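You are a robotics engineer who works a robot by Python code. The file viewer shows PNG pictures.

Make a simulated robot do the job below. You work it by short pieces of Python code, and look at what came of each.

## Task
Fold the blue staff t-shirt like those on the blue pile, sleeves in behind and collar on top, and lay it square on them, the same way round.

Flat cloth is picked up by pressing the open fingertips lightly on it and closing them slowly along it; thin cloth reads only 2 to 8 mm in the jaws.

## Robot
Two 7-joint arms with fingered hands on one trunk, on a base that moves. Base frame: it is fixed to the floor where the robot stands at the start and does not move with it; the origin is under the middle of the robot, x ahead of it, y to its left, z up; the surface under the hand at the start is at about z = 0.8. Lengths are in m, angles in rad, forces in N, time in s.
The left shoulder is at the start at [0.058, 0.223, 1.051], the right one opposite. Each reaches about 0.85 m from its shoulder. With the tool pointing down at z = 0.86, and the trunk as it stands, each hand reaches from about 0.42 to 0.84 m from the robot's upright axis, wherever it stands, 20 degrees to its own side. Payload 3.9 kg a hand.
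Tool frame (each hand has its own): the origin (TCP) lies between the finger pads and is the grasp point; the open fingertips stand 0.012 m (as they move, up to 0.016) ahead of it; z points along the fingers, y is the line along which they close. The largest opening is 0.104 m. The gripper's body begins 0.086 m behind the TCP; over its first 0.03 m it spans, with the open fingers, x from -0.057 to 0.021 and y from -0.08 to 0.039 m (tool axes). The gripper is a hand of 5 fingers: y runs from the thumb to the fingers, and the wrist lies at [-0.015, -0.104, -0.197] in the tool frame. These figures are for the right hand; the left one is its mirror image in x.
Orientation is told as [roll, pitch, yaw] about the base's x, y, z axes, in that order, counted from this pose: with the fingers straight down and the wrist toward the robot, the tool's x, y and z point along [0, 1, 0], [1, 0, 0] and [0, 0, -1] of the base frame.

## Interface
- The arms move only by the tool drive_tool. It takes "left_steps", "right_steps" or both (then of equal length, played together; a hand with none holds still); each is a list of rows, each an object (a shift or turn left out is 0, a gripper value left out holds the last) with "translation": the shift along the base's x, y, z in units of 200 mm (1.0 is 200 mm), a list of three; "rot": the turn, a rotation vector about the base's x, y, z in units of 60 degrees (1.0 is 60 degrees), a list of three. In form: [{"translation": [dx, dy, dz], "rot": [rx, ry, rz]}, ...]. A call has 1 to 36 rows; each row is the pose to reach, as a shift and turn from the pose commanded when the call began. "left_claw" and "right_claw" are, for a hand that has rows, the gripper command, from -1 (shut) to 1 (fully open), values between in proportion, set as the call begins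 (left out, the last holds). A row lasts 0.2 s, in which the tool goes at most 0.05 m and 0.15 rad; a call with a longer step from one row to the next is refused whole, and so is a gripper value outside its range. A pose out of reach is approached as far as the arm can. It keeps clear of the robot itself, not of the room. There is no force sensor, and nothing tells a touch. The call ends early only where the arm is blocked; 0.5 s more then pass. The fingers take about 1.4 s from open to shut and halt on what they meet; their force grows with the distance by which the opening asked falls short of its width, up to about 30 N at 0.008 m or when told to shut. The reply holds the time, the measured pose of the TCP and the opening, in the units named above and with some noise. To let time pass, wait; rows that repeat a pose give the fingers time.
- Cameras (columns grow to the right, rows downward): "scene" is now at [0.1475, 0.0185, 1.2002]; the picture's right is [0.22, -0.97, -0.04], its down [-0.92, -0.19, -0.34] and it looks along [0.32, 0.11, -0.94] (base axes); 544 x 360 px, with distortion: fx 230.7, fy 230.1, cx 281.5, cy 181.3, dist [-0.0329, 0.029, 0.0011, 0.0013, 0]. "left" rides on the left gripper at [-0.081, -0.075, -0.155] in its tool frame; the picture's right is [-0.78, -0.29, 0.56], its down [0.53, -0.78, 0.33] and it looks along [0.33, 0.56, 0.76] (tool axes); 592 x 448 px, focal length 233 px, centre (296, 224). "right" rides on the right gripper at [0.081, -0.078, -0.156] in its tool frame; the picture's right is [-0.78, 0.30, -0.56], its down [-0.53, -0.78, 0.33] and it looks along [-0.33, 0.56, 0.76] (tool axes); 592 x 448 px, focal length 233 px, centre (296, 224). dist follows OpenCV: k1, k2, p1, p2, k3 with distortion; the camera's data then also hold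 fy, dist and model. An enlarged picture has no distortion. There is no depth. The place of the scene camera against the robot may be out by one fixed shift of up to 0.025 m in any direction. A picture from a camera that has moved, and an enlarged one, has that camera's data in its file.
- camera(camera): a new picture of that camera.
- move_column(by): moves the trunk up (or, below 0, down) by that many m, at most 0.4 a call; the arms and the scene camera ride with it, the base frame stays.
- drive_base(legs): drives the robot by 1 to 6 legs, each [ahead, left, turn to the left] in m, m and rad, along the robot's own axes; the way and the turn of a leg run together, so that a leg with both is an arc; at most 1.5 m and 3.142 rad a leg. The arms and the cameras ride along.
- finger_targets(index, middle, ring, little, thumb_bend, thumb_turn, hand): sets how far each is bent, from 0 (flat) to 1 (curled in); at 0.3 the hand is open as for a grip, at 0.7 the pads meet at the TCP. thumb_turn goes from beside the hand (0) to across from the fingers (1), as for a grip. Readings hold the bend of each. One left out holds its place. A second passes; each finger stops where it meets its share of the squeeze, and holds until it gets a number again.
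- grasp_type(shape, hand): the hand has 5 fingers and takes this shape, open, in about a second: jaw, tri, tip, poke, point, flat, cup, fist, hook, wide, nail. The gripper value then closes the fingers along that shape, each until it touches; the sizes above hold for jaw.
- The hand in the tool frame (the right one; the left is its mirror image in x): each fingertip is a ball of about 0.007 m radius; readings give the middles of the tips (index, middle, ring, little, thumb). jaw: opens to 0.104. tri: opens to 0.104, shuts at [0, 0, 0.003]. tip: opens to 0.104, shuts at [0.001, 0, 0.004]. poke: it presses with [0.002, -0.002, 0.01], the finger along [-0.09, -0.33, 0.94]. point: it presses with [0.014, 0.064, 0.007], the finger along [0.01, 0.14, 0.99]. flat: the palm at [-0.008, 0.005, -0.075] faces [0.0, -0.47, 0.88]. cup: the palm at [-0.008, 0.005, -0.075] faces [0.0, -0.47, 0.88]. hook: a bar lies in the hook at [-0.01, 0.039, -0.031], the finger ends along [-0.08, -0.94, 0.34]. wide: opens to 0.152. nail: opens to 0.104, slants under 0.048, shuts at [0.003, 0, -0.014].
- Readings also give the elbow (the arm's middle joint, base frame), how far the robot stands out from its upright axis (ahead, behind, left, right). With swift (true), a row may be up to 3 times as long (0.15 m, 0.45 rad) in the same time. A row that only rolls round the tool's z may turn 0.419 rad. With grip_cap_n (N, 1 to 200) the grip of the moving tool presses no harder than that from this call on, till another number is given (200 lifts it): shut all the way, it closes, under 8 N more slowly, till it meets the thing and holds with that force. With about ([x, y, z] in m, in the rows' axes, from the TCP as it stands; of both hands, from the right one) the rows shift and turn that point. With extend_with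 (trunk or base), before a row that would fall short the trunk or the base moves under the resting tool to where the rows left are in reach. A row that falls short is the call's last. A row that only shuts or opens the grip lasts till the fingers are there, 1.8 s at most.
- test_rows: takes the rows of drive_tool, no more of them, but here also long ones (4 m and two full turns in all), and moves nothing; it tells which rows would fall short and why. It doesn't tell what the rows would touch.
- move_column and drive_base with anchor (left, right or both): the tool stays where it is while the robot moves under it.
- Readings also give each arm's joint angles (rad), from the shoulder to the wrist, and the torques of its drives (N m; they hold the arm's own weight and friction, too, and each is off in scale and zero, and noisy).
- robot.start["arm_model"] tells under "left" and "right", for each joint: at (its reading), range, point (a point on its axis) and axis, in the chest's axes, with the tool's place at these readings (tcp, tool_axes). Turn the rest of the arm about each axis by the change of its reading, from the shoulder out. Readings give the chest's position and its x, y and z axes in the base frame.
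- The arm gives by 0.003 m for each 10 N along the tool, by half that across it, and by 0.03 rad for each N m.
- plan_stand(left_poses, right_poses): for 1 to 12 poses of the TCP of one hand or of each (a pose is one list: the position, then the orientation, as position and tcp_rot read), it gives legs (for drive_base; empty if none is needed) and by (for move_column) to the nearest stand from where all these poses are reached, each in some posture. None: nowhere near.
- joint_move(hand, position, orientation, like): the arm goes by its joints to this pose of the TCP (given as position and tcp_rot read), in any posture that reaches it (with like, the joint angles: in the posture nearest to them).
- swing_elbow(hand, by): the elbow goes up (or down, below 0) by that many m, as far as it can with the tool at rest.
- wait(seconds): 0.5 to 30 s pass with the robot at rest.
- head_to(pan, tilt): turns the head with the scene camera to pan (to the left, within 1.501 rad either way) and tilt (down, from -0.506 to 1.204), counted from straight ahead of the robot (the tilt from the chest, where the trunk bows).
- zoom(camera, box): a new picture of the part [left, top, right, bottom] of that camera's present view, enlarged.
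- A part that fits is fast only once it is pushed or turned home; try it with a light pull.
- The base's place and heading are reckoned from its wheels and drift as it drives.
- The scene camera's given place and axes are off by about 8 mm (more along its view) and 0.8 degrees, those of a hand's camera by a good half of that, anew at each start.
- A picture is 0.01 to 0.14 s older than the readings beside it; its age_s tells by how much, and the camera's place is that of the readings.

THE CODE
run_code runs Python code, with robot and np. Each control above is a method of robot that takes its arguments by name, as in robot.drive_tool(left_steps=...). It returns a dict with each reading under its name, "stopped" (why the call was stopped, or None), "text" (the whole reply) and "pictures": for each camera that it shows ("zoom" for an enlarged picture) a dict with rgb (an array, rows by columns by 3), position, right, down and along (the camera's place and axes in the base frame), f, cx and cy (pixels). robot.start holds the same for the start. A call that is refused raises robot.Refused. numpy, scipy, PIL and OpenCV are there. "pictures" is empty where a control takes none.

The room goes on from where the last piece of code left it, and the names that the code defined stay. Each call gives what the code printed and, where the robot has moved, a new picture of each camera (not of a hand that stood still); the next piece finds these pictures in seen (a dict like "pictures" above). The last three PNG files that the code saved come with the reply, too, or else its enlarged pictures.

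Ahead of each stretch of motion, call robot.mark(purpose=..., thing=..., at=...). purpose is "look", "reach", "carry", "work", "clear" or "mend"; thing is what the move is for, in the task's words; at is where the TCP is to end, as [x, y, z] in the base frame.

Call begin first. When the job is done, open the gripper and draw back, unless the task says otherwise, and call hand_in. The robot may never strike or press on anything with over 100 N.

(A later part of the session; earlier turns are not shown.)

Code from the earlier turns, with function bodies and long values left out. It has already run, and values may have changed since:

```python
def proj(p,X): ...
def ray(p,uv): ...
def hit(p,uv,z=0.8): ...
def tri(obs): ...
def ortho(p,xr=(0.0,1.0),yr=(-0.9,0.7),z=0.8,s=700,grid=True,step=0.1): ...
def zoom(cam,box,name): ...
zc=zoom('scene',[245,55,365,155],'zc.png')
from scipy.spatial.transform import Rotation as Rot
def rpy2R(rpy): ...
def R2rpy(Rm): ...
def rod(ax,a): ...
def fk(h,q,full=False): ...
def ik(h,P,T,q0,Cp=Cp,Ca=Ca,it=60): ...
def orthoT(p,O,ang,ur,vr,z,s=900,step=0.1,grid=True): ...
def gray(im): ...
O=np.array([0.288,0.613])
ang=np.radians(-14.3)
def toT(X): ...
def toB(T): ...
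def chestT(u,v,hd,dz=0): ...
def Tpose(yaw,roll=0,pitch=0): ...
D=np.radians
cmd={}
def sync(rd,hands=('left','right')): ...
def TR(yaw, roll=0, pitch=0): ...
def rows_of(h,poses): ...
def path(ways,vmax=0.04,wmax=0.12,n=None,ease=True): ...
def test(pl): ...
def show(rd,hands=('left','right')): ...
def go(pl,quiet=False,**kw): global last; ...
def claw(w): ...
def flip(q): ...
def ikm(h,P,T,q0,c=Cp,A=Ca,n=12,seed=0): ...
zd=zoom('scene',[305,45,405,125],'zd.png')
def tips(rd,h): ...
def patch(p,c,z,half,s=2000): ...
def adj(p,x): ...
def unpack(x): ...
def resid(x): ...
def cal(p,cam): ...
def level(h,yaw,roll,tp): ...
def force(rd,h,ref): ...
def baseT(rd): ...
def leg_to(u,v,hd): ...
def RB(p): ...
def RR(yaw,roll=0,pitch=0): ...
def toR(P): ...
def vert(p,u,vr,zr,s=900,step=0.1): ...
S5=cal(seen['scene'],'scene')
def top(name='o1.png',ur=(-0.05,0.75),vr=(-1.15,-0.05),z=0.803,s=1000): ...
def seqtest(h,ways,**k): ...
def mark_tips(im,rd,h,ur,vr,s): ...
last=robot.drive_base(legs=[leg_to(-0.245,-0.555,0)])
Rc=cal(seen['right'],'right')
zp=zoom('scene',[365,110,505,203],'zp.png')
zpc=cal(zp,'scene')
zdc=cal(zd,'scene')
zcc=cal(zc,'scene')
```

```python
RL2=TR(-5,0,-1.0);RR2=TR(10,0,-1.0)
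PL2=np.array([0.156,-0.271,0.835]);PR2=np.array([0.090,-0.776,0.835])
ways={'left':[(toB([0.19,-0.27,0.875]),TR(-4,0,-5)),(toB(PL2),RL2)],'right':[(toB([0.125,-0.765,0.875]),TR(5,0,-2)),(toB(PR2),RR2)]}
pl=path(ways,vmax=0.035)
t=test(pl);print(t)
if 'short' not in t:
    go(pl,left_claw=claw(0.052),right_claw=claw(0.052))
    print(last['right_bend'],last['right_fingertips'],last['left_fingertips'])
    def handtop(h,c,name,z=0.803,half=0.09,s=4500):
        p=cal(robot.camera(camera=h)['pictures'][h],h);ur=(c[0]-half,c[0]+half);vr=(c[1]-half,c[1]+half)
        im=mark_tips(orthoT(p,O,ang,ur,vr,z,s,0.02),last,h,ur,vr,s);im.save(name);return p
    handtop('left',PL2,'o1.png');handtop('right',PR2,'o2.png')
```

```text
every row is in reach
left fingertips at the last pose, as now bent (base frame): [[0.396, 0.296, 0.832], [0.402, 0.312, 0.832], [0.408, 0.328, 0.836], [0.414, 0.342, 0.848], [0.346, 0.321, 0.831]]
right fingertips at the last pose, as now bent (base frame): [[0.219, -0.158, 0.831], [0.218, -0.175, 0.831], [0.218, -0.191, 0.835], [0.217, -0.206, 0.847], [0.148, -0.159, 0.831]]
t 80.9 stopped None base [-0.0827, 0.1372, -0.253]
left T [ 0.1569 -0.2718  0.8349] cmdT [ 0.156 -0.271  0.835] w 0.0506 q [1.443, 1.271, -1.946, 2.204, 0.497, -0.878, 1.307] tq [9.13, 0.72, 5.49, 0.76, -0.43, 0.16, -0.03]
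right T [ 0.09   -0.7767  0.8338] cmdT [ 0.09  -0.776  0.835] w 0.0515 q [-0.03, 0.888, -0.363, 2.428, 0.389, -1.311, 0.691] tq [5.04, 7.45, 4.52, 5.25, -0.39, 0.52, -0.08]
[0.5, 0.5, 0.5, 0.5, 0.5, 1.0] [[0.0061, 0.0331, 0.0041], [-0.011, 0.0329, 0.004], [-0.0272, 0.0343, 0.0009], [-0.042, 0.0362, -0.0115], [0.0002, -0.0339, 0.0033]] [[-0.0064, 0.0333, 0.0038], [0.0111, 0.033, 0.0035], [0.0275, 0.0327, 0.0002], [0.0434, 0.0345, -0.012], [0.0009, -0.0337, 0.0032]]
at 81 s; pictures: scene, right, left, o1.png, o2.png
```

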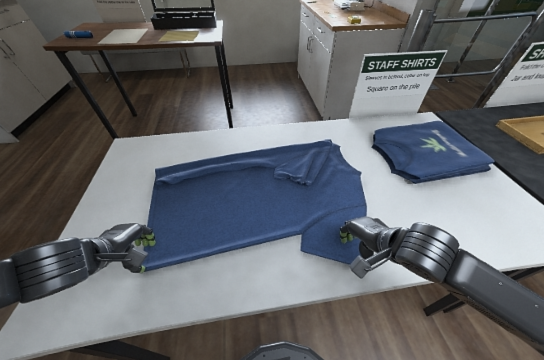

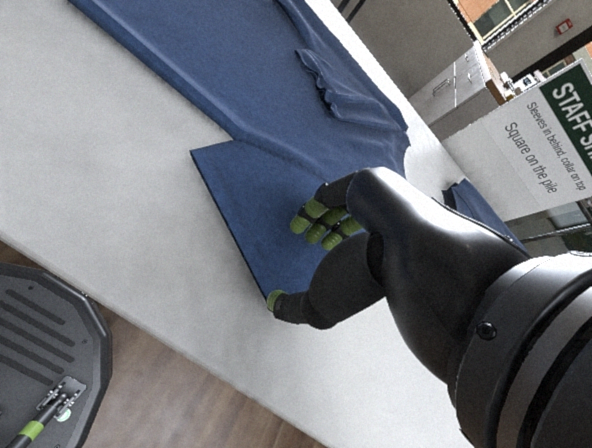

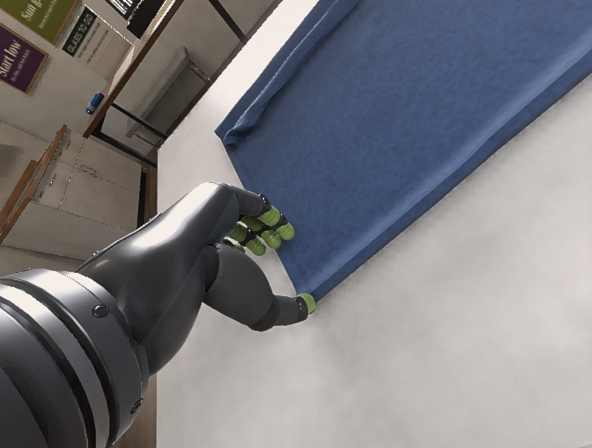

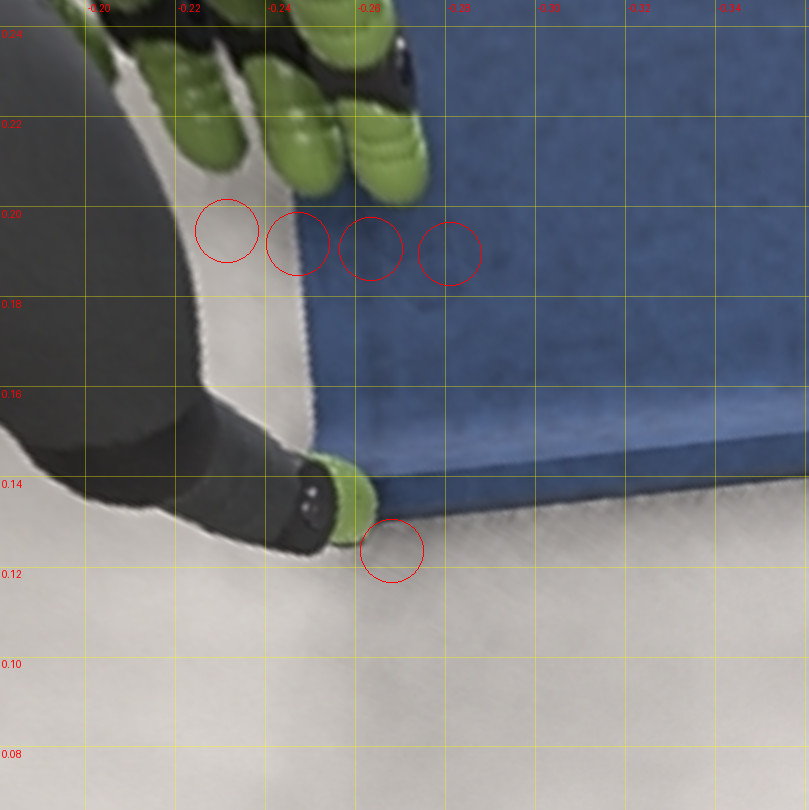

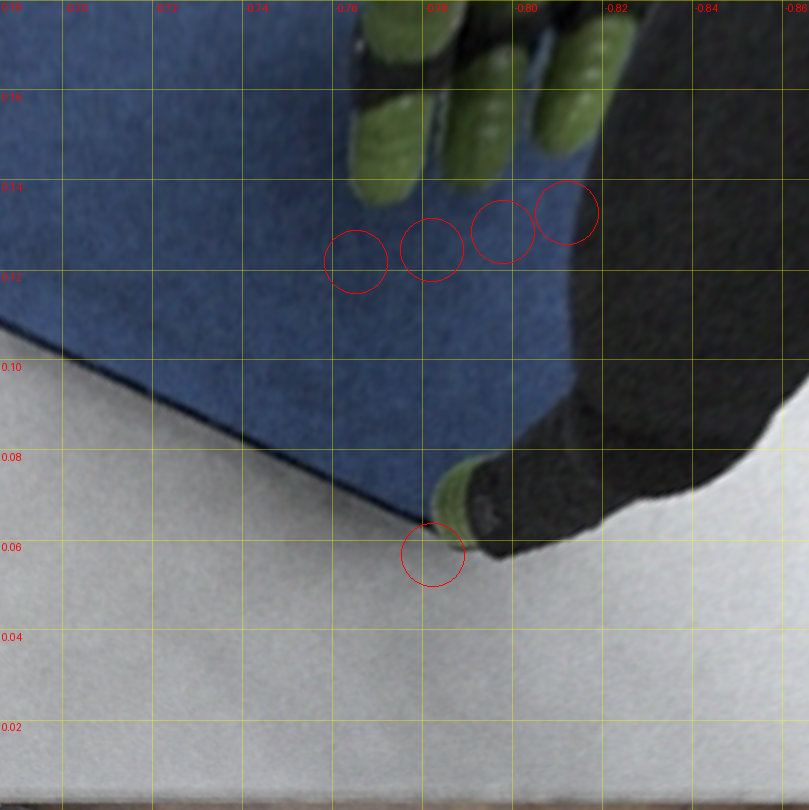

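```python
robot.mark(purpose="work", thing="blue staff t-shirt, pinch near hem corner and sleeve", at=toB([0.085,-0.777,0.81]).tolist())
ref=last
PL2=np.array([0.150,-0.271,0.8100]);PR2=np.array([0.085,-0.777,0.8110])
rd=go(path({'left':[(toB(PL2),RL2)],'right':[(toB(PR2),RR2)]},vmax=0.01))
for h in('left','right'):print(force(rd,h,ref),(tips(rd,h)[:,2]-0.007).round(4))
```

```text
t 82.1 stopped None base [-0.0827, 0.1372, -0.253]
left T [ 0.1516 -0.2718  0.8126] cmdT [ 0.15  -0.271  0.81 ] w 0.0512 q [1.37, 1.253, -1.95, 2.178, 0.4, -0.852, 1.37] tq [6.98, 1.12, 3.55, 0.48, 0.12, -0.06, -0.09]
right T [ 0.0856 -0.7774  0.8125] cmdT [ 0.085 -0.777  0.811] w 0.0518 q [-0.086, 0.881, -0.377, 2.391, 0.339, -1.236, 0.684] tq [2.78, 7.8, 2.97, 4.32, 0.15, 0.17, -0.12]
(array([ 0.38,  0.01,  0.34,  0.11, -0.07,  0.03,  0.01]), array([-2.15,  0.4 , -1.94, -0.28,  0.55, -0.22, -0.06])) [0.8026 0.802  0.8062 0.8184 0.8016]
(array([ 0.31,  0.  ,  0.24,  0.3 , -0.05,  0.09,  0.01]), array([-2.26,  0.35, -1.55, -0.93,  0.54, -0.35, -0.04])) [0.8021 0.8022 0.8053 0.8178 0.8015]
at 82 s; pictures: scene, right, left
```

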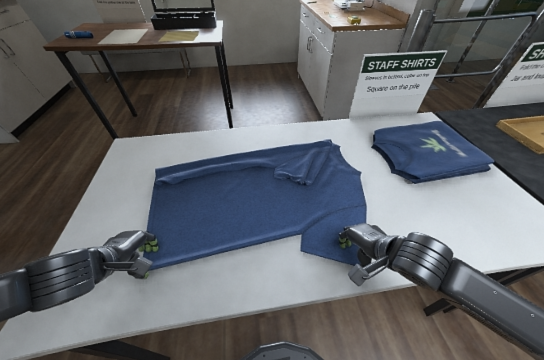

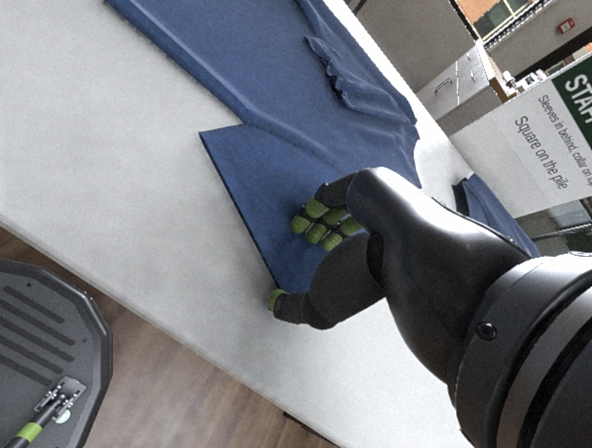

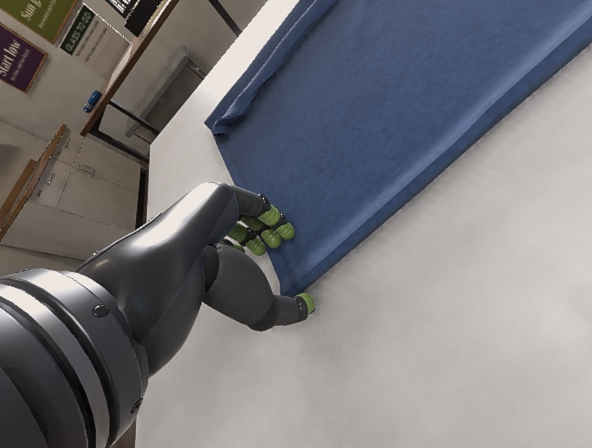

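```python
pl={}
for h in('left','right'):
    P,Rm=cmd[h];y=Rm[:,1].copy();y[2]=0;y/=np.linalg.norm(y)
    pl[h]=[(P+y*0.020*min(1,(i+1)/8),Rm) for i in range(9)]
rd=go(pl,left_claw=-1,right_claw=-1,grip_cap_n=7)
print(rd['left_fingertips'],rd['right_fingertips'])
zl=zoom('left',[200,170,400,320],'zl.png');zr=zoom('right',[180,170,380,320],'zr.png')
S6=top()
```

```text
t 84.4 stopped None base [-0.0827, 0.1372, -0.253]
left T [ 0.1721 -0.2745  0.8138] cmdT [ 0.1699 -0.2727  0.81  ] w 0.0 q [1.382, 1.211, -1.932, 2.122, 0.447, -0.84, 1.346] tq [6.59, 1.03, 2.37, 0.35, 0.4, -0.29, -0.15]
right T [ 0.1057 -0.7735  0.8136] cmdT [ 0.1047 -0.7735  0.811 ] w 0.0 q [-0.005, 0.845, -0.401, 2.342, 0.365, -1.253, 0.654] tq [2.29, 7.38, 2.36, 3.77, 0.33, -0.64, -0.18]
[[-0.0061, 0.0067, 0.0052], [0.0102, 0.0063, 0.0036], [0.0277, 0.002, 0.0007], [0.0432, 0.0025, -0.0119], [0.0006, -0.0103, 0.0041]] [[0.0066, 0.004, 0.0042], [-0.0108, 0.0045, 0.0041], [-0.0269, 0.0, -0.0005], [-0.0414, 0.0045, -0.0124], [-0.0002, -0.0105, 0.0046]]
at 85 s; pictures: scene, right, left, zl.png, zr.png, o1.png
```

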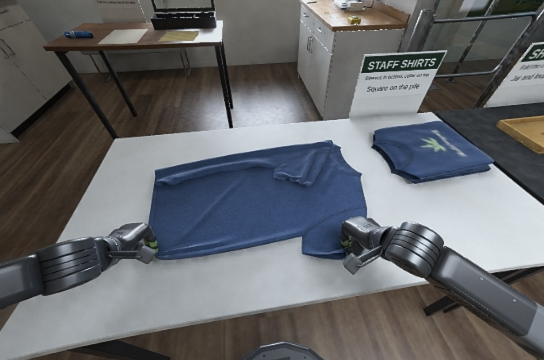

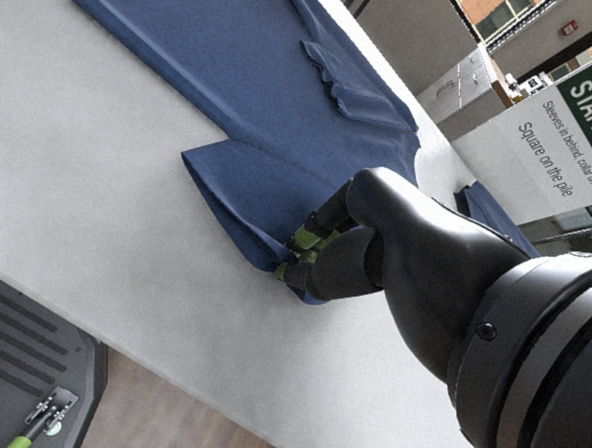

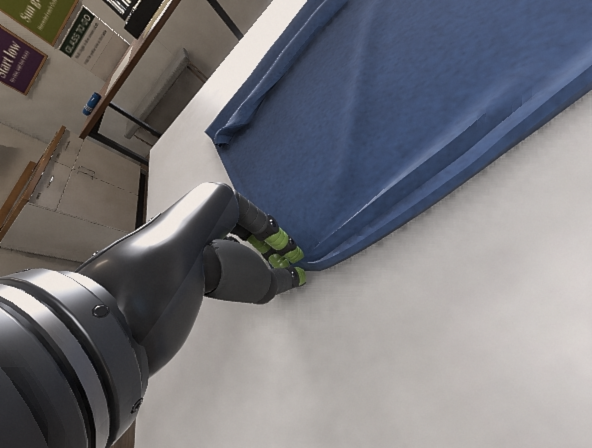

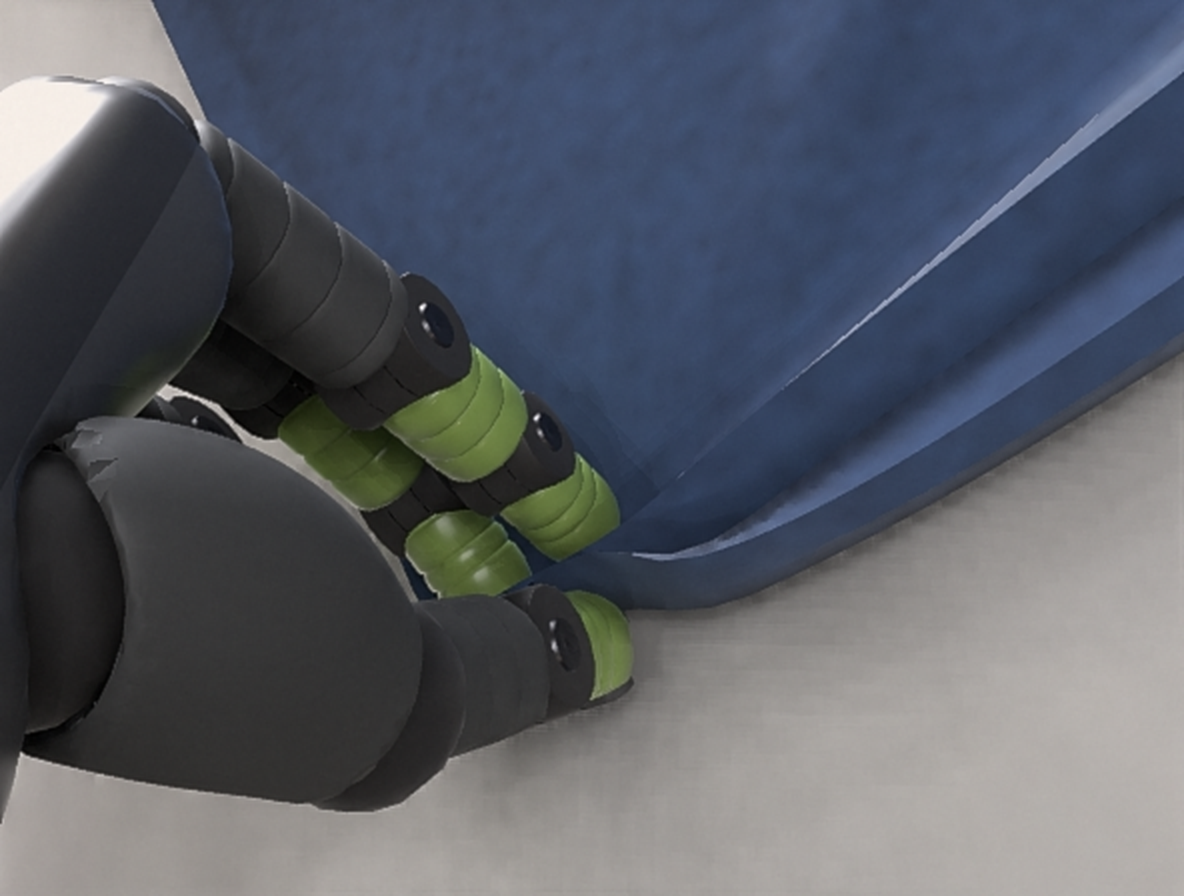

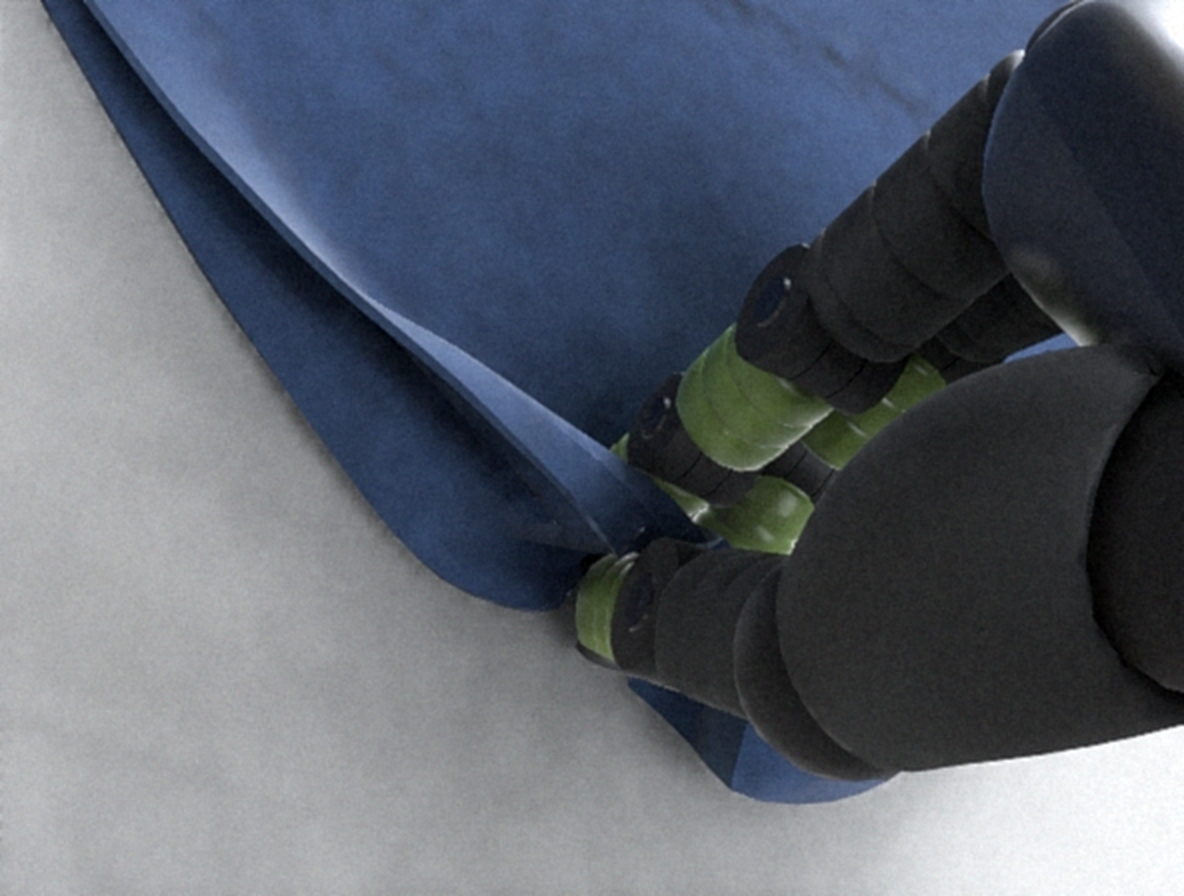

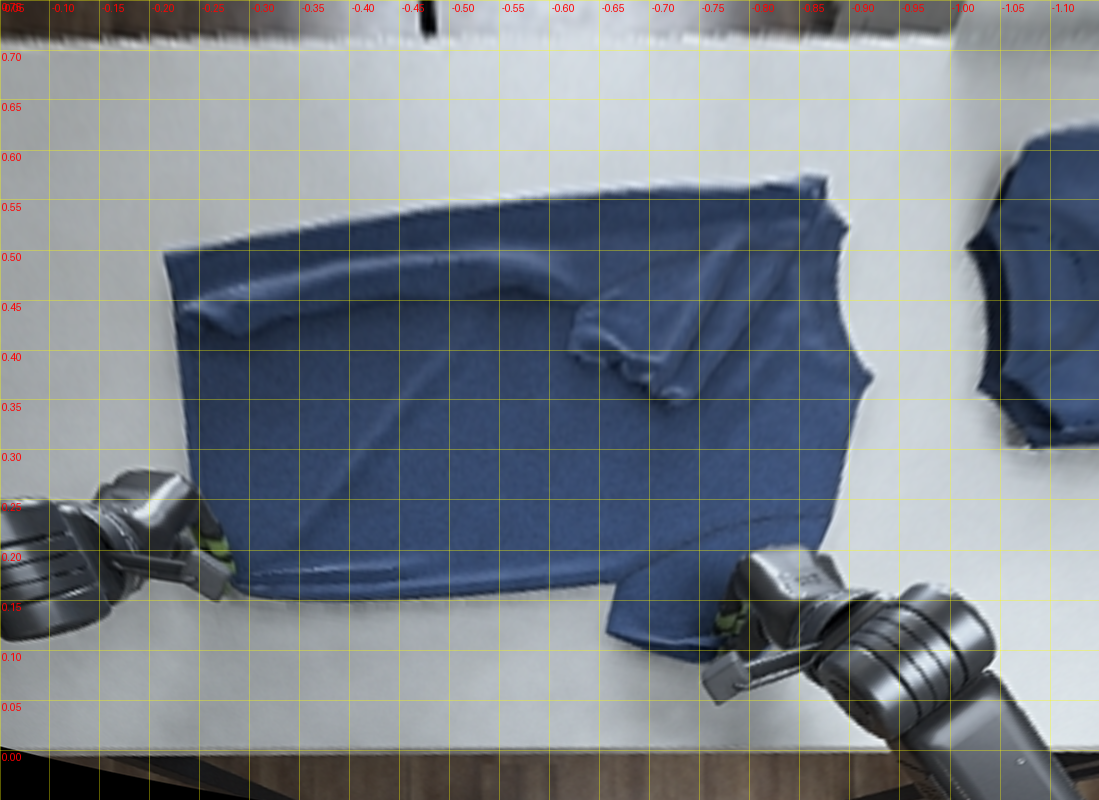

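```python
nF=np.array([0.995,0.101,0]);
def arc(h,L,H,z1,yaw0,yaw1,p1,N):
    T0=toT(cmd[h][0]);out=[]
    for i in range(1,N+1):
        s=i/N;s=0.5*s+0.5*(3*s*s-2*s**3);th=np.pi*s;a=(1-np.cos(th))/2;a=0.75*a+0.25*s
        P=T0+nF*L*a;P[2]=T0[2]*(1-s)+z1*s+H*np.sin(th)
        out.append((toB(P),TR(yaw0+(yaw1-yaw0)*s,0,-1+(p1+1)*s)))
    return out
pl={'left':arc('left',0.112,0.045,0.826,-5,0,25,16),'right':arc('right',0.345,0.105,0.830,10,8,10,16)}
print(toT(pl['left'][-1][0]),toT(pl['right'][-1][0]))
t=test(pl);print(t)
if 'short' not in t:
    go({h:[cmd[h]] for h in cmd},left_claw=-1,right_claw=-1,grip_cap_n=200,quiet=True)
    robot.mark(purpose="work", thing="blue staff t-shirt, fold the near side in", at=pl['right'][-1][0].tolist())
    go(pl)
    S6=top()
```

```text
[ 0.28136389 -0.26143111  0.826     ] [ 0.44797116 -0.73868204  0.83      ]
every row is in reach
left fingertips at the last pose, as now bent (base frame): [[0.499, 0.282, 0.819], [0.503, 0.299, 0.82], [0.504, 0.316, 0.826], [0.514, 0.329, 0.836], [0.486, 0.292, 0.827]]
right fingertips at the last pose, as now bent (base frame): [[0.543, -0.208, 0.824], [0.542, -0.225, 0.825], [0.537, -0.24, 0.829], [0.539, -0.257, 0.842], [0.529, -0.212, 0.827]]
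t 90.6 stopped None base [-0.0827, 0.1372, -0.253]
left T [ 0.2823 -0.2619  0.8255] cmdT [ 0.2814 -0.2614  0.826 ] w 0.0 q [1.553, 0.792, -1.901, 1.375, 1.468, -1.026, 0.642] tq [15.31, 0.01, 5.76, -1.46, -0.05, 0.17, 0.02]
right T [ 0.4484 -0.7384  0.8293] cmdT [ 0.448  -0.7387  0.83  ] w 0.0 q [1.168, 0.141, -0.623, 0.565, 0.588, -1.112, 0.056] tq [19.03, 1.45, 2.77, 6.22, 0.05, 0.43, -0.03]
at 92 s; pictures: scene, right, left, o1.png
```

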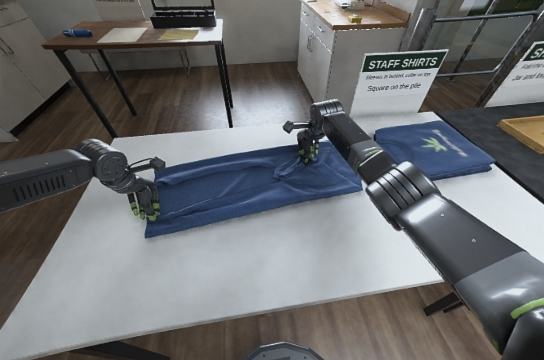

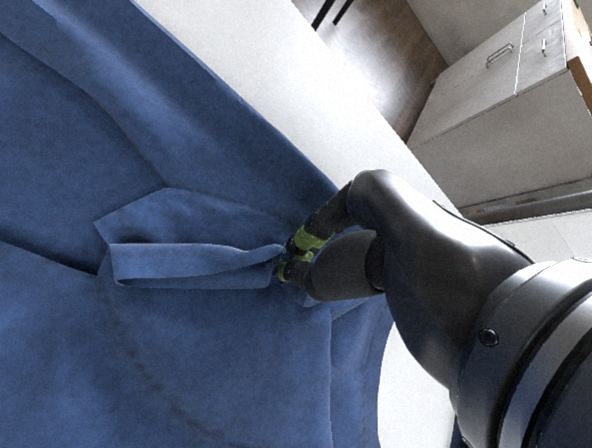

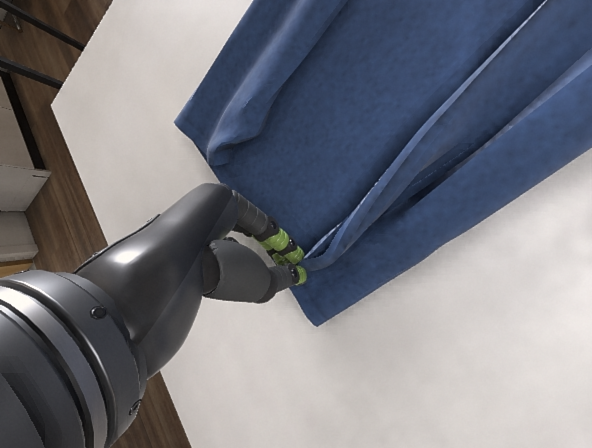

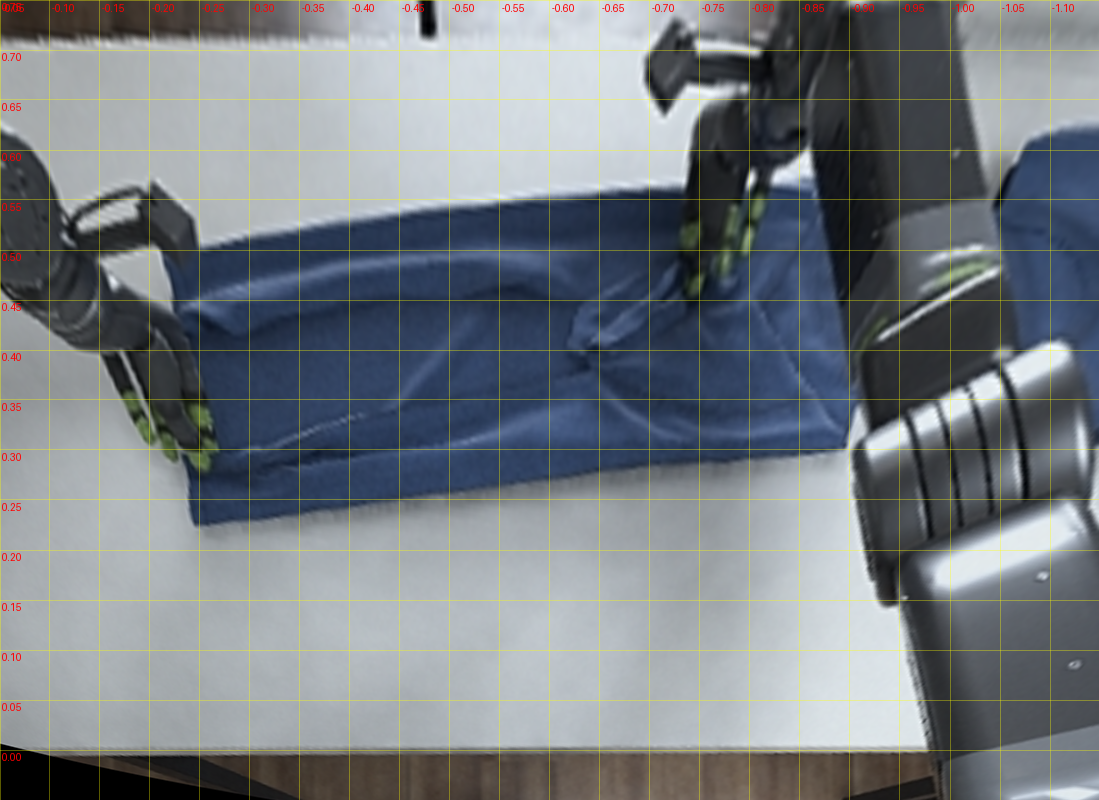

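```python
show(last)
zr=zoom('right',[60,150,400,407],'zr.png')
zl=zoom('left',[250,50,592,350],'zl.png')
zg=zoom('scene',[135,110,375,269],'zg.png')
```

```text
t 90.6 stopped None base [-0.0827, 0.1372, -0.253]
left T [ 0.2823 -0.2619  0.8255] cmdT [ 0.2814 -0.2614  0.826 ] w 0.0 q [1.553, 0.792, -1.901, 1.375, 1.468, -1.026, 0.642] tq [15.31, 0.01, 5.76, -1.46, -0.05, 0.17, 0.02]
right T [ 0.4484 -0.7384  0.8293] cmdT [ 0.448  -0.7387  0.83  ] w 0.0 q [1.168, 0.141, -0.623, 0.565, 0.588, -1.112, 0.056] tq [19.03, 1.45, 2.77, 6.22, 0.05, 0.43, -0.03]
at 98 s; pictures: zr.png, zl.png, zg.png
```

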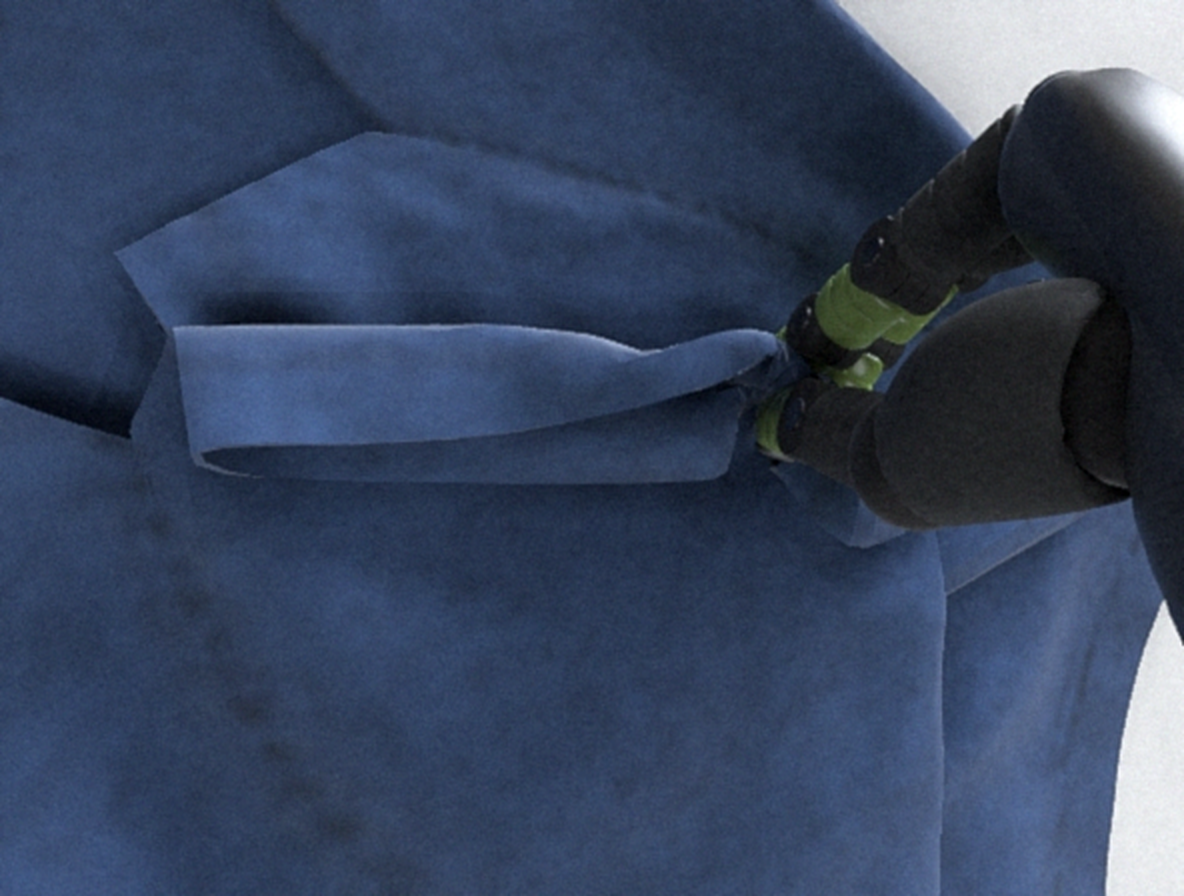

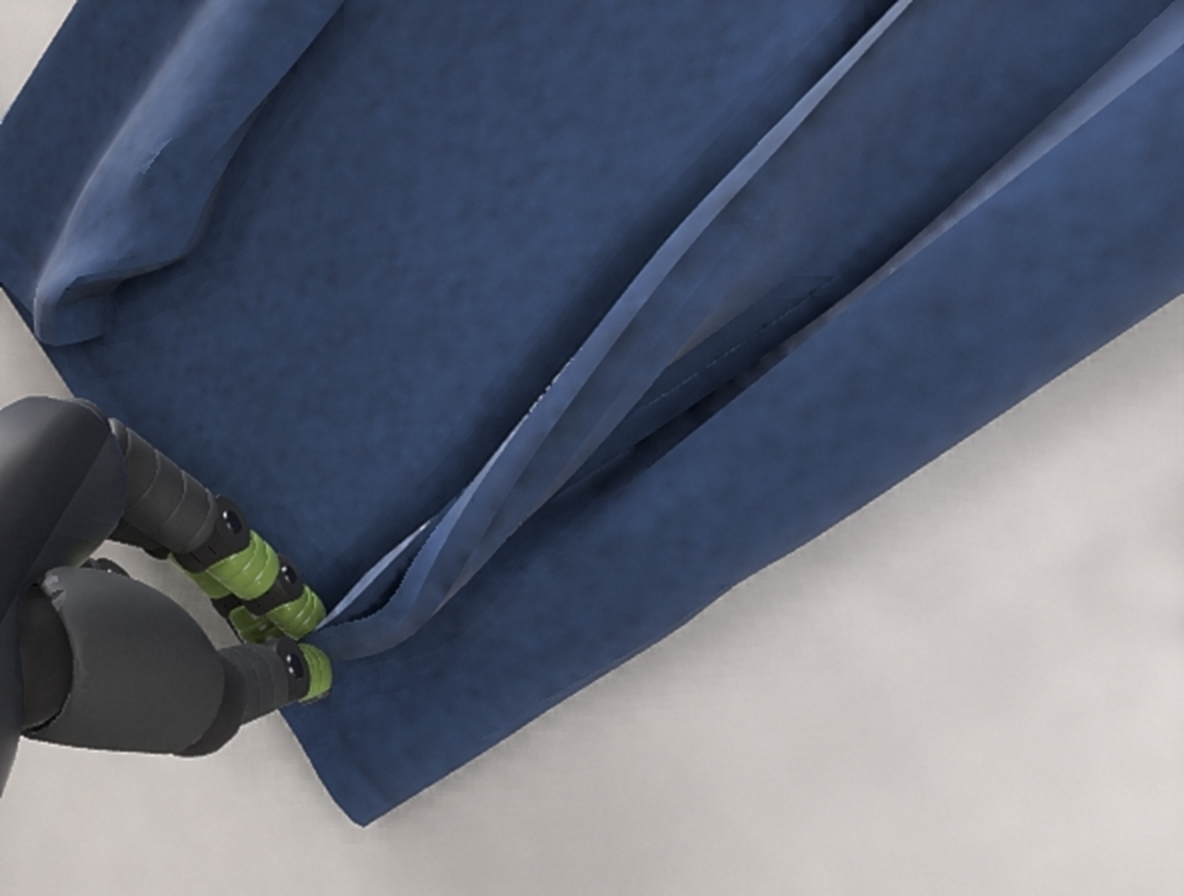

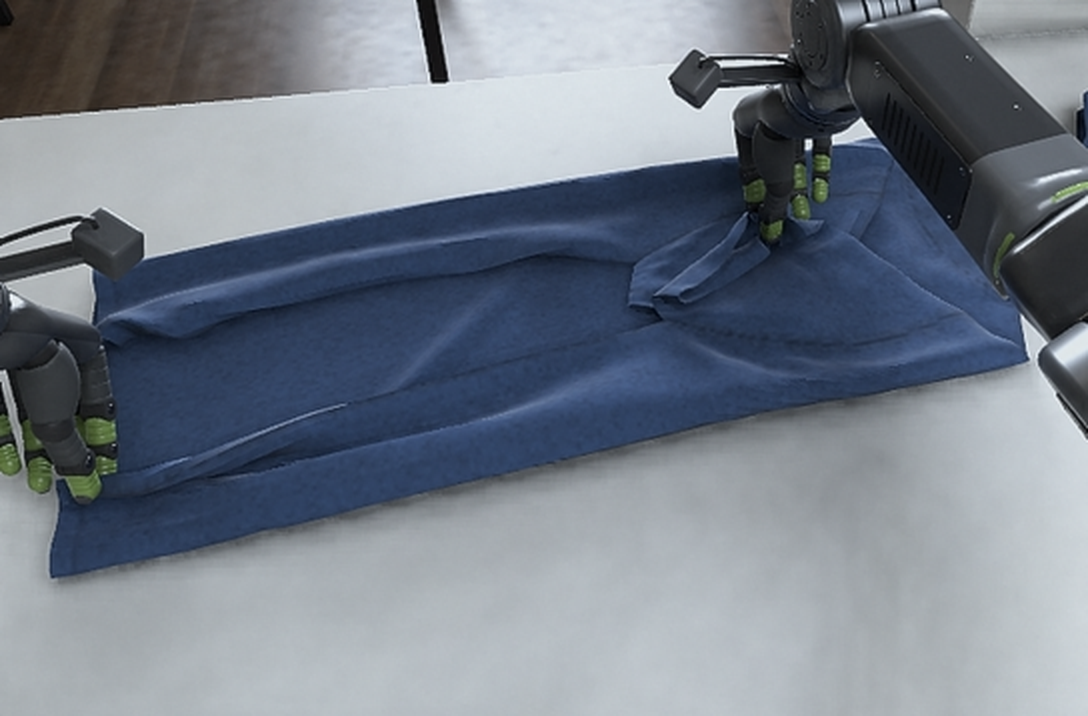

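```python
robot.mark(purpose="clear", thing="blue staff t-shirt, near side fold", at=toB([0.50,-0.735,0.90]).tolist())
ways={'left':[(toB([0.305,-0.259,0.825]),TR(0,0,10)),(toB([0.335,-0.256,0.8225]),TR(0,0,-4)),(toB([0.362,-0.254,0.824]),TR(0,0,-10)),(toB([0.375,-0.26,0.90]),TR(0,0,-10))],
      'right':[(toB([0.468,-0.733,0.828]),TR(10,0,-2)),(toB([0.495,-0.725,0.827]),TR(12,0,-14)),(toB([0.522,-0.718,0.829]),TR(12,0,-22)),(toB([0.51,-0.73,0.905]),TR(12,0,-20))]}
pl=path(ways,vmax=0.022)
t=test(pl);print(t)
if 'short' not in t:
    go({h:[cmd[h]]*2 for h in cmd},left_claw=claw(0.035),right_claw=claw(0.035),quiet=True)
    go(pl)
    S6=top()
    zg=zoom('scene',[135,110,375,269],'zg.png')
```

```text
every row is in reach
left fingertips at the last pose, as now bent (base frame): [[0.593, 0.259, 0.896], [0.596, 0.272, 0.897], [0.595, 0.295, 0.9], [0.598, 0.309, 0.912], [0.579, 0.268, 0.895]]
right fingertips at the last pose, as now bent (base frame): [[0.608, -0.214, 0.901], [0.606, -0.228, 0.902], [0.601, -0.248, 0.904], [0.598, -0.263, 0.917], [0.595, -0.218, 0.897]]
t 102.7 stopped None base [-0.0827, 0.1372, -0.253]
left T [ 0.3759 -0.2609  0.8999] cmdT [ 0.375 -0.26   0.9  ] w 0.0368 q [1.592, 0.901, -1.864, 1.56, 0.806, -0.712, 1.107] tq [15.34, -1.13, 6.98, -1.38, -0.34, 0.33, -0.06]
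right T [ 0.5096 -0.7309  0.9041] cmdT [ 0.51  -0.73   0.905] w 0.0349 q [1.028, 0.25, -0.548, 0.911, 0.543, -0.757, 0.065] tq [18.91, 1.05, 4.01, 6.4, 0.2, 0.97, -0.08]
at 103 s; pictures: scene, right, left, o1.png, zg.png
```

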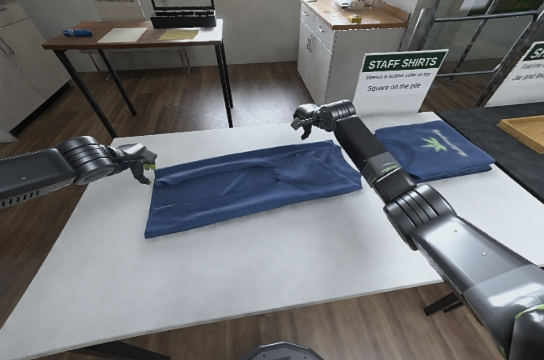

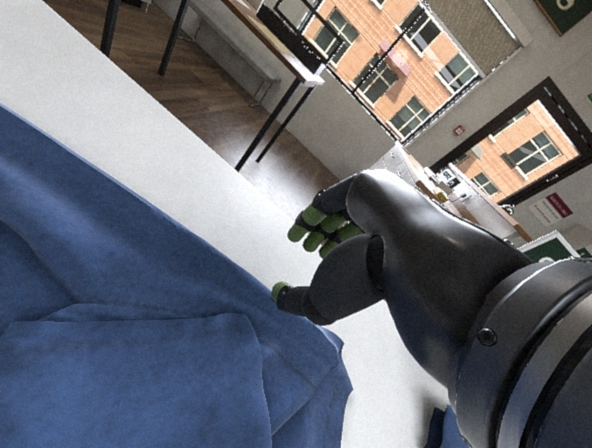

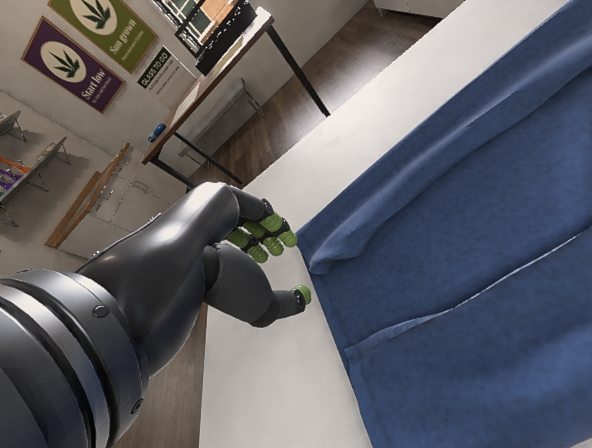

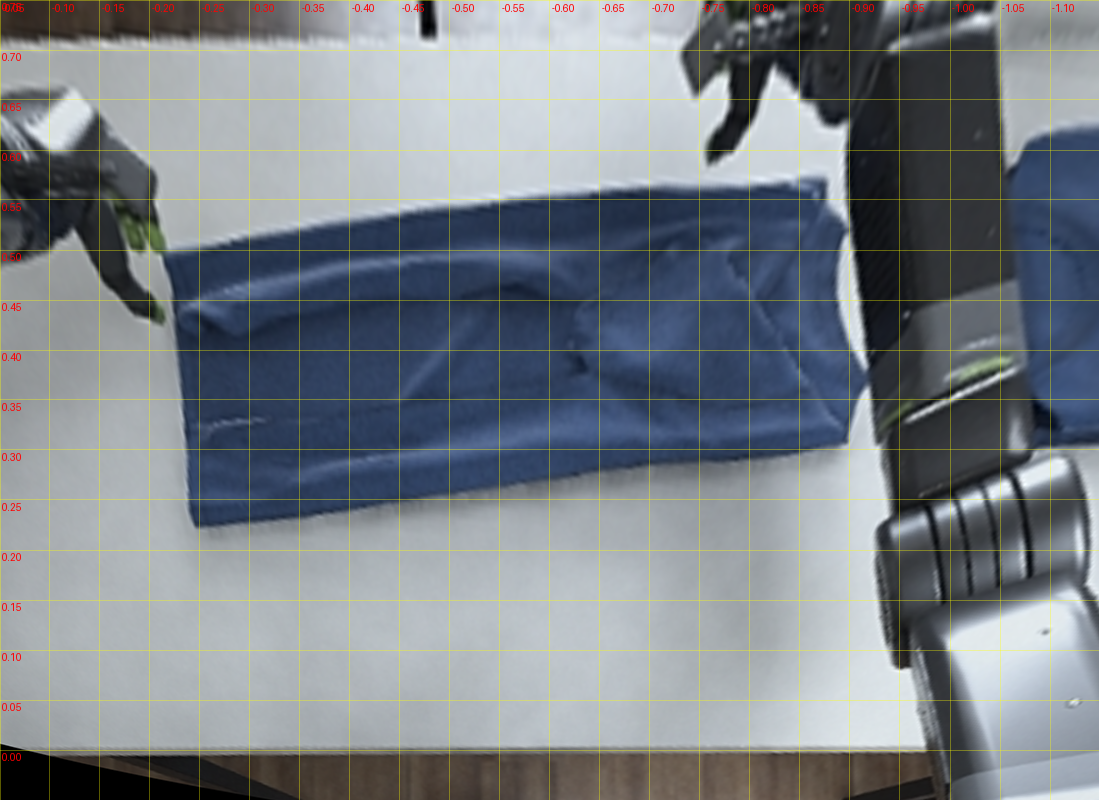

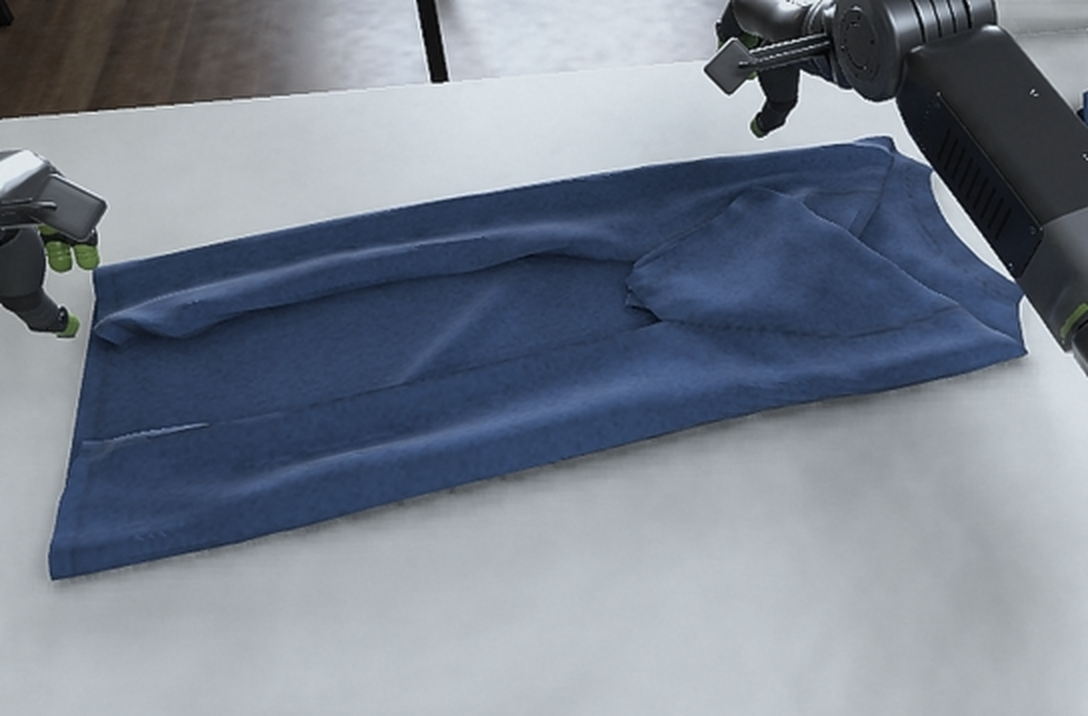

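```python
print('sign top left',[ (toT(X).round(3),np.round(r_,3)) for X,r_ in [tri([(S6,(364,54)),(S5,(338,36.5))])]])
print('sign top right',[ (toT(X).round(3),np.round(r_,3)) for X,r_ in [tri([(S6,(446,51)),(S5,(407.5,33))])]])
print('sign foot',toT(hit(zpc,(0,60/2),0.80)).round(3),toT(hit(zpc,(410/2,24/2),0.80)).round(3),toT(hit(zpc,(528/2,17/2),0.80)).round(3))
def chest(u,v,hd,by):
    f=by/0.12;pos=np.array([0.0205-0.0385*f,0,1.0567+0.1267*f]);pit=D(9.7-7.63*f)
    Rz=Rot.from_euler('z',D(hd)).as_matrix()
    return np.array([u,v,0])+Rz@pos,Rz@Rot.from_euler('y',pit).as_matrix()
qL0=np.array([1.5,0.7,-1.7,1.3,1.0,-0.9,0.8]);qR0=np.array([1.3,0.6,-1.2,1.3,1.0,-0.9,0.3])
def mg(h,P,yaw,roll,pitch,stand):
    c,A=chest(*stand);s=ikm(h,P,Tpose(D(yaw),D(roll),D(pitch)),qL0 if h=='left' else qR0,c,A,n=4)
    return int(s[0][0]*100) if s else -1
K={'1':([0.472,-0.232,0.812],[0.252,-0.255,0.812]),'3':([0.537,-0.83,0.83],[0.317,-0.853,0.83]),'4':([0.512,-0.565,0.812],[0.292,-0.587,0.812]),'7':([0.572,-1.345,0.86],[0.352,-1.368,0.86])}
for by in(0,0.06):
  for hd in(0,-10,-20):
    for k,vs in(('1',(-0.38,-0.45)),('3',(-0.7,-0.8,-0.9))):
        print(by,hd,k,[(v,[mg('left',K[k][0],y,0,0,(-0.16,v,hd,by)) for y in(-80,-60)],[mg('right',K[k][1],y,0,0,(-0.16,v,hd,by)) for y in(60,80)]) for v in vs])
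for by in(0,0.06):
  for hd in(-20,-30,-40):
    for k,vs in(('4',(-0.42,-0.5,-0.6)),('7',(-1.0,-1.06))):
        print(by,hd,k,[(v,[mg('left',K[k][0],y,0,p,(-0.16,v,hd,by)) for y,p in((-75,0),(-60,0),(-60,-20))],[mg('right',K[k][1],y,0,0,(-0.16,v,hd,by)) for y in(-60,-40,0)]) for v in vs])
```

```text
sign top left [(array([ 0.792, -1.039,  1.043]), array([0.001, 0.001]))]
sign top right [(array([ 0.748, -1.359,  1.055]), array([0.003, 0.003]))]
sign foot [ 0.714 -1.074  0.8  ] [ 0.717 -1.34   0.8  ] [ 0.715 -1.417  0.8  ]
0 0 1 [(-0.38, [81, 103], [60, 62]), (-0.45, [73, 97], [39, 41])]
0 0 3 [(-0.7, [-1, -1], [54, 69]), (-0.8, [-1, 39], [56, 70]), (-0.9, [-1, 66], [68, 81])]
0 -10 1 [(-0.38, [86, 101], [41, 42]), (-0.45, [79, 97], [20, 20])]
0 -10 3 [(-0.7, [-1, 46], [70, 83]), (-0.8, [57, 77], [73, 83]), (-0.9, [73, 100], [59, 57])]
0 -20 1 [(-0.38, [85, 91], [22, 21]), (-0.45, [78, 94], [1, 1])]
0 -20 3 [(-0.7, [69, 83], [85, 77]), (-0.8, [91, 103], [63, 57]), (-0.9, [85, 104], [37, 33])]
0.06 0 1 [(-0.38, [72, 94], [61, 62]), (-0.45, [64, 93], [40, 41])]
0.06 0 3 [(-0.7, [-1, -1], [65, 80]), (-0.8, [-1, -1], [67, 82]), (-0.9, [-1, 31], [80, 78])]
0.06 -10 1 [(-0.38, [86, 98], [42, 41]), (-0.45, [81, 92], [21, 20])]
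0.06 -10 3 [(-0.7, [-1, -1], [82, 91]), (-0.8, [-1, 67], [84, 80]), (-0.9, [39, 82], [58, 55])]
0.06 -20 1 [(-0.38, [82, 94], [23, 21]), (-0.45, [75, 89], [2, -1])]
0.06 -20 3 [(-0.7, [31, 72], [82, 74]), (-0.8, [72, 100], [61, 55]), (-0.9, [83, 102], [36, 31])]
0 -20 4 [(-0.42, [79, 84, 87], [4, 11, 51]), (-0.5, [102, 98, 87], [2, 4, 47]), (-0.6, [98, 99, 93], [1, 3, 33])]
0 -20 7 [(-1.0, [-1, -1, -1], [23, 44, 82]), (-1.06, [-1, -1, 40], [14, 34, 75])]
0 -30 4 [(-0.42, [102, 97, 88], [2, 19, 62]), (-0.5, [102, 96, 82], [5, 13, 43]), (-0.6, [97, 94, 83], [-1, -1, 15])]
0 -30 7 [(-1.0, [-1, -1, 52], [30, 50, 83]), (-1.06, [-1, -1, 82], [22, 41, 78])]
0 -40 4 [(-0.42, [100, 95, 79], [10, 25, 44]), (-0.5, [98, 86, 72], [-1, 4, 24]), (-0.6, [93, 81, 72], [-1, -1, -1])]
0 -40 7 [(-1.0, [-1, -1, 91], [38, 49, 60]), (-1.06, [51, 74, 97], [29, 40, 53])]
0.06 -20 4 [(-0.42, [67, 74, 77], [7, 25, 63]), (-0.5, [91, 96, 84], [4, 19, 62]), (-0.6, [94, 96, 80], [1, 12, 34])]
0.06 -20 7 [(-1.0, [-1, -1, -1], [37, 58, 96]), (-1.06, [-1, -1, -1], [28, 48, 88])]
0.06 -30 4 [(-0.42, [100, 93, 75], [15, 33, 64]), (-0.5, [100, 91, 61], [11, 23, 44]), (-0.6, [92, 91, 69], [-1, -1, 17])]
0.06 -30 7 [(-1.0, [-1, -1, -1], [44, 64, 84]), (-1.06, [-1, -1, 59], [36, 55, 77])]
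0.06 -40 4 [(-0.42, [96, 89, 81], [13, 25, 44]), (-0.5, [96, 87, 55], [-1, 5, 26]), (-0.6, [87, 89, 34], [-1, -1, -1])]
0.06 -40 7 [(-1.0, [-1, -1, 67], [34, 46, 56]), (-1.06, [-1, 47, 94], [26, 38, 51])]
at 103 s; pictures: none, as the robot has not moved
```

```python
robot.mark(purpose="reach", thing="blue staff t-shirt, hem corners", at=toB([0.47,-0.235,0.812]).tolist())
last=robot.move_column(by=-0.12,anchor='both');sync(last);show(last);print(last['chest position'],last['chest axes'][0])
last=robot.drive_base(legs=[leg_to(-0.165,-0.40,-10)]);sync(last);show(last);print(baseT(last))
S6=top(vr=(-1.0,0.05))
```

```text
t 105.2 stopped None base [-0.0827, 0.1372, -0.253]
left T [ 0.3755 -0.2607  0.9013] cmdT [ 0.3755 -0.2607  0.9013] w 0.0368 q [1.951, 1.031, -1.761, 1.777, 1.038, -0.967, 0.942] tq [12.76, -3.31, 7.07, -2.17, -0.51, 0.56, -0.02]
right T [ 0.5094 -0.7304  0.9056] cmdT [ 0.5094 -0.7304  0.9056] w 0.0349 q [1.236, 0.34, -0.518, 1.262, 0.545, -1.124, 0.192] tq [17.53, 1.31, 4.5, 5.44, -0.03, 0.95, -0.09]
[-0.0627, 0.1335, 1.0564] [0.9549, -0.2438, -0.1695]
t 107.2 stopped None base [0.0258, 0.2646, -0.419]
left T [ 0.4904 -0.2203  0.8997] cmdT [ 0.4904 -0.2203  0.8997] w 0.0368 q [1.95, 1.03, -1.761, 1.773, 1.038, -0.965, 0.942] tq [13.53, -1.93, 7.25, -1.54, -0.64, 0.42, 0.07]
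right T [ 0.5427 -0.7057  0.9046] cmdT [ 0.5427 -0.7057  0.9046] w 0.0349 q [1.234, 0.34, -0.518, 1.262, 0.545, -1.122, 0.192] tq [17.45, 2.23, 4.79, 5.96, -0.01, 0.82, -0.04]
(np.float64(-0.16802146874227755), np.float64(-0.4023682219580565), np.float64(-9.70693161598149))
at 107 s; pictures: scene, right, left, o1.png
```

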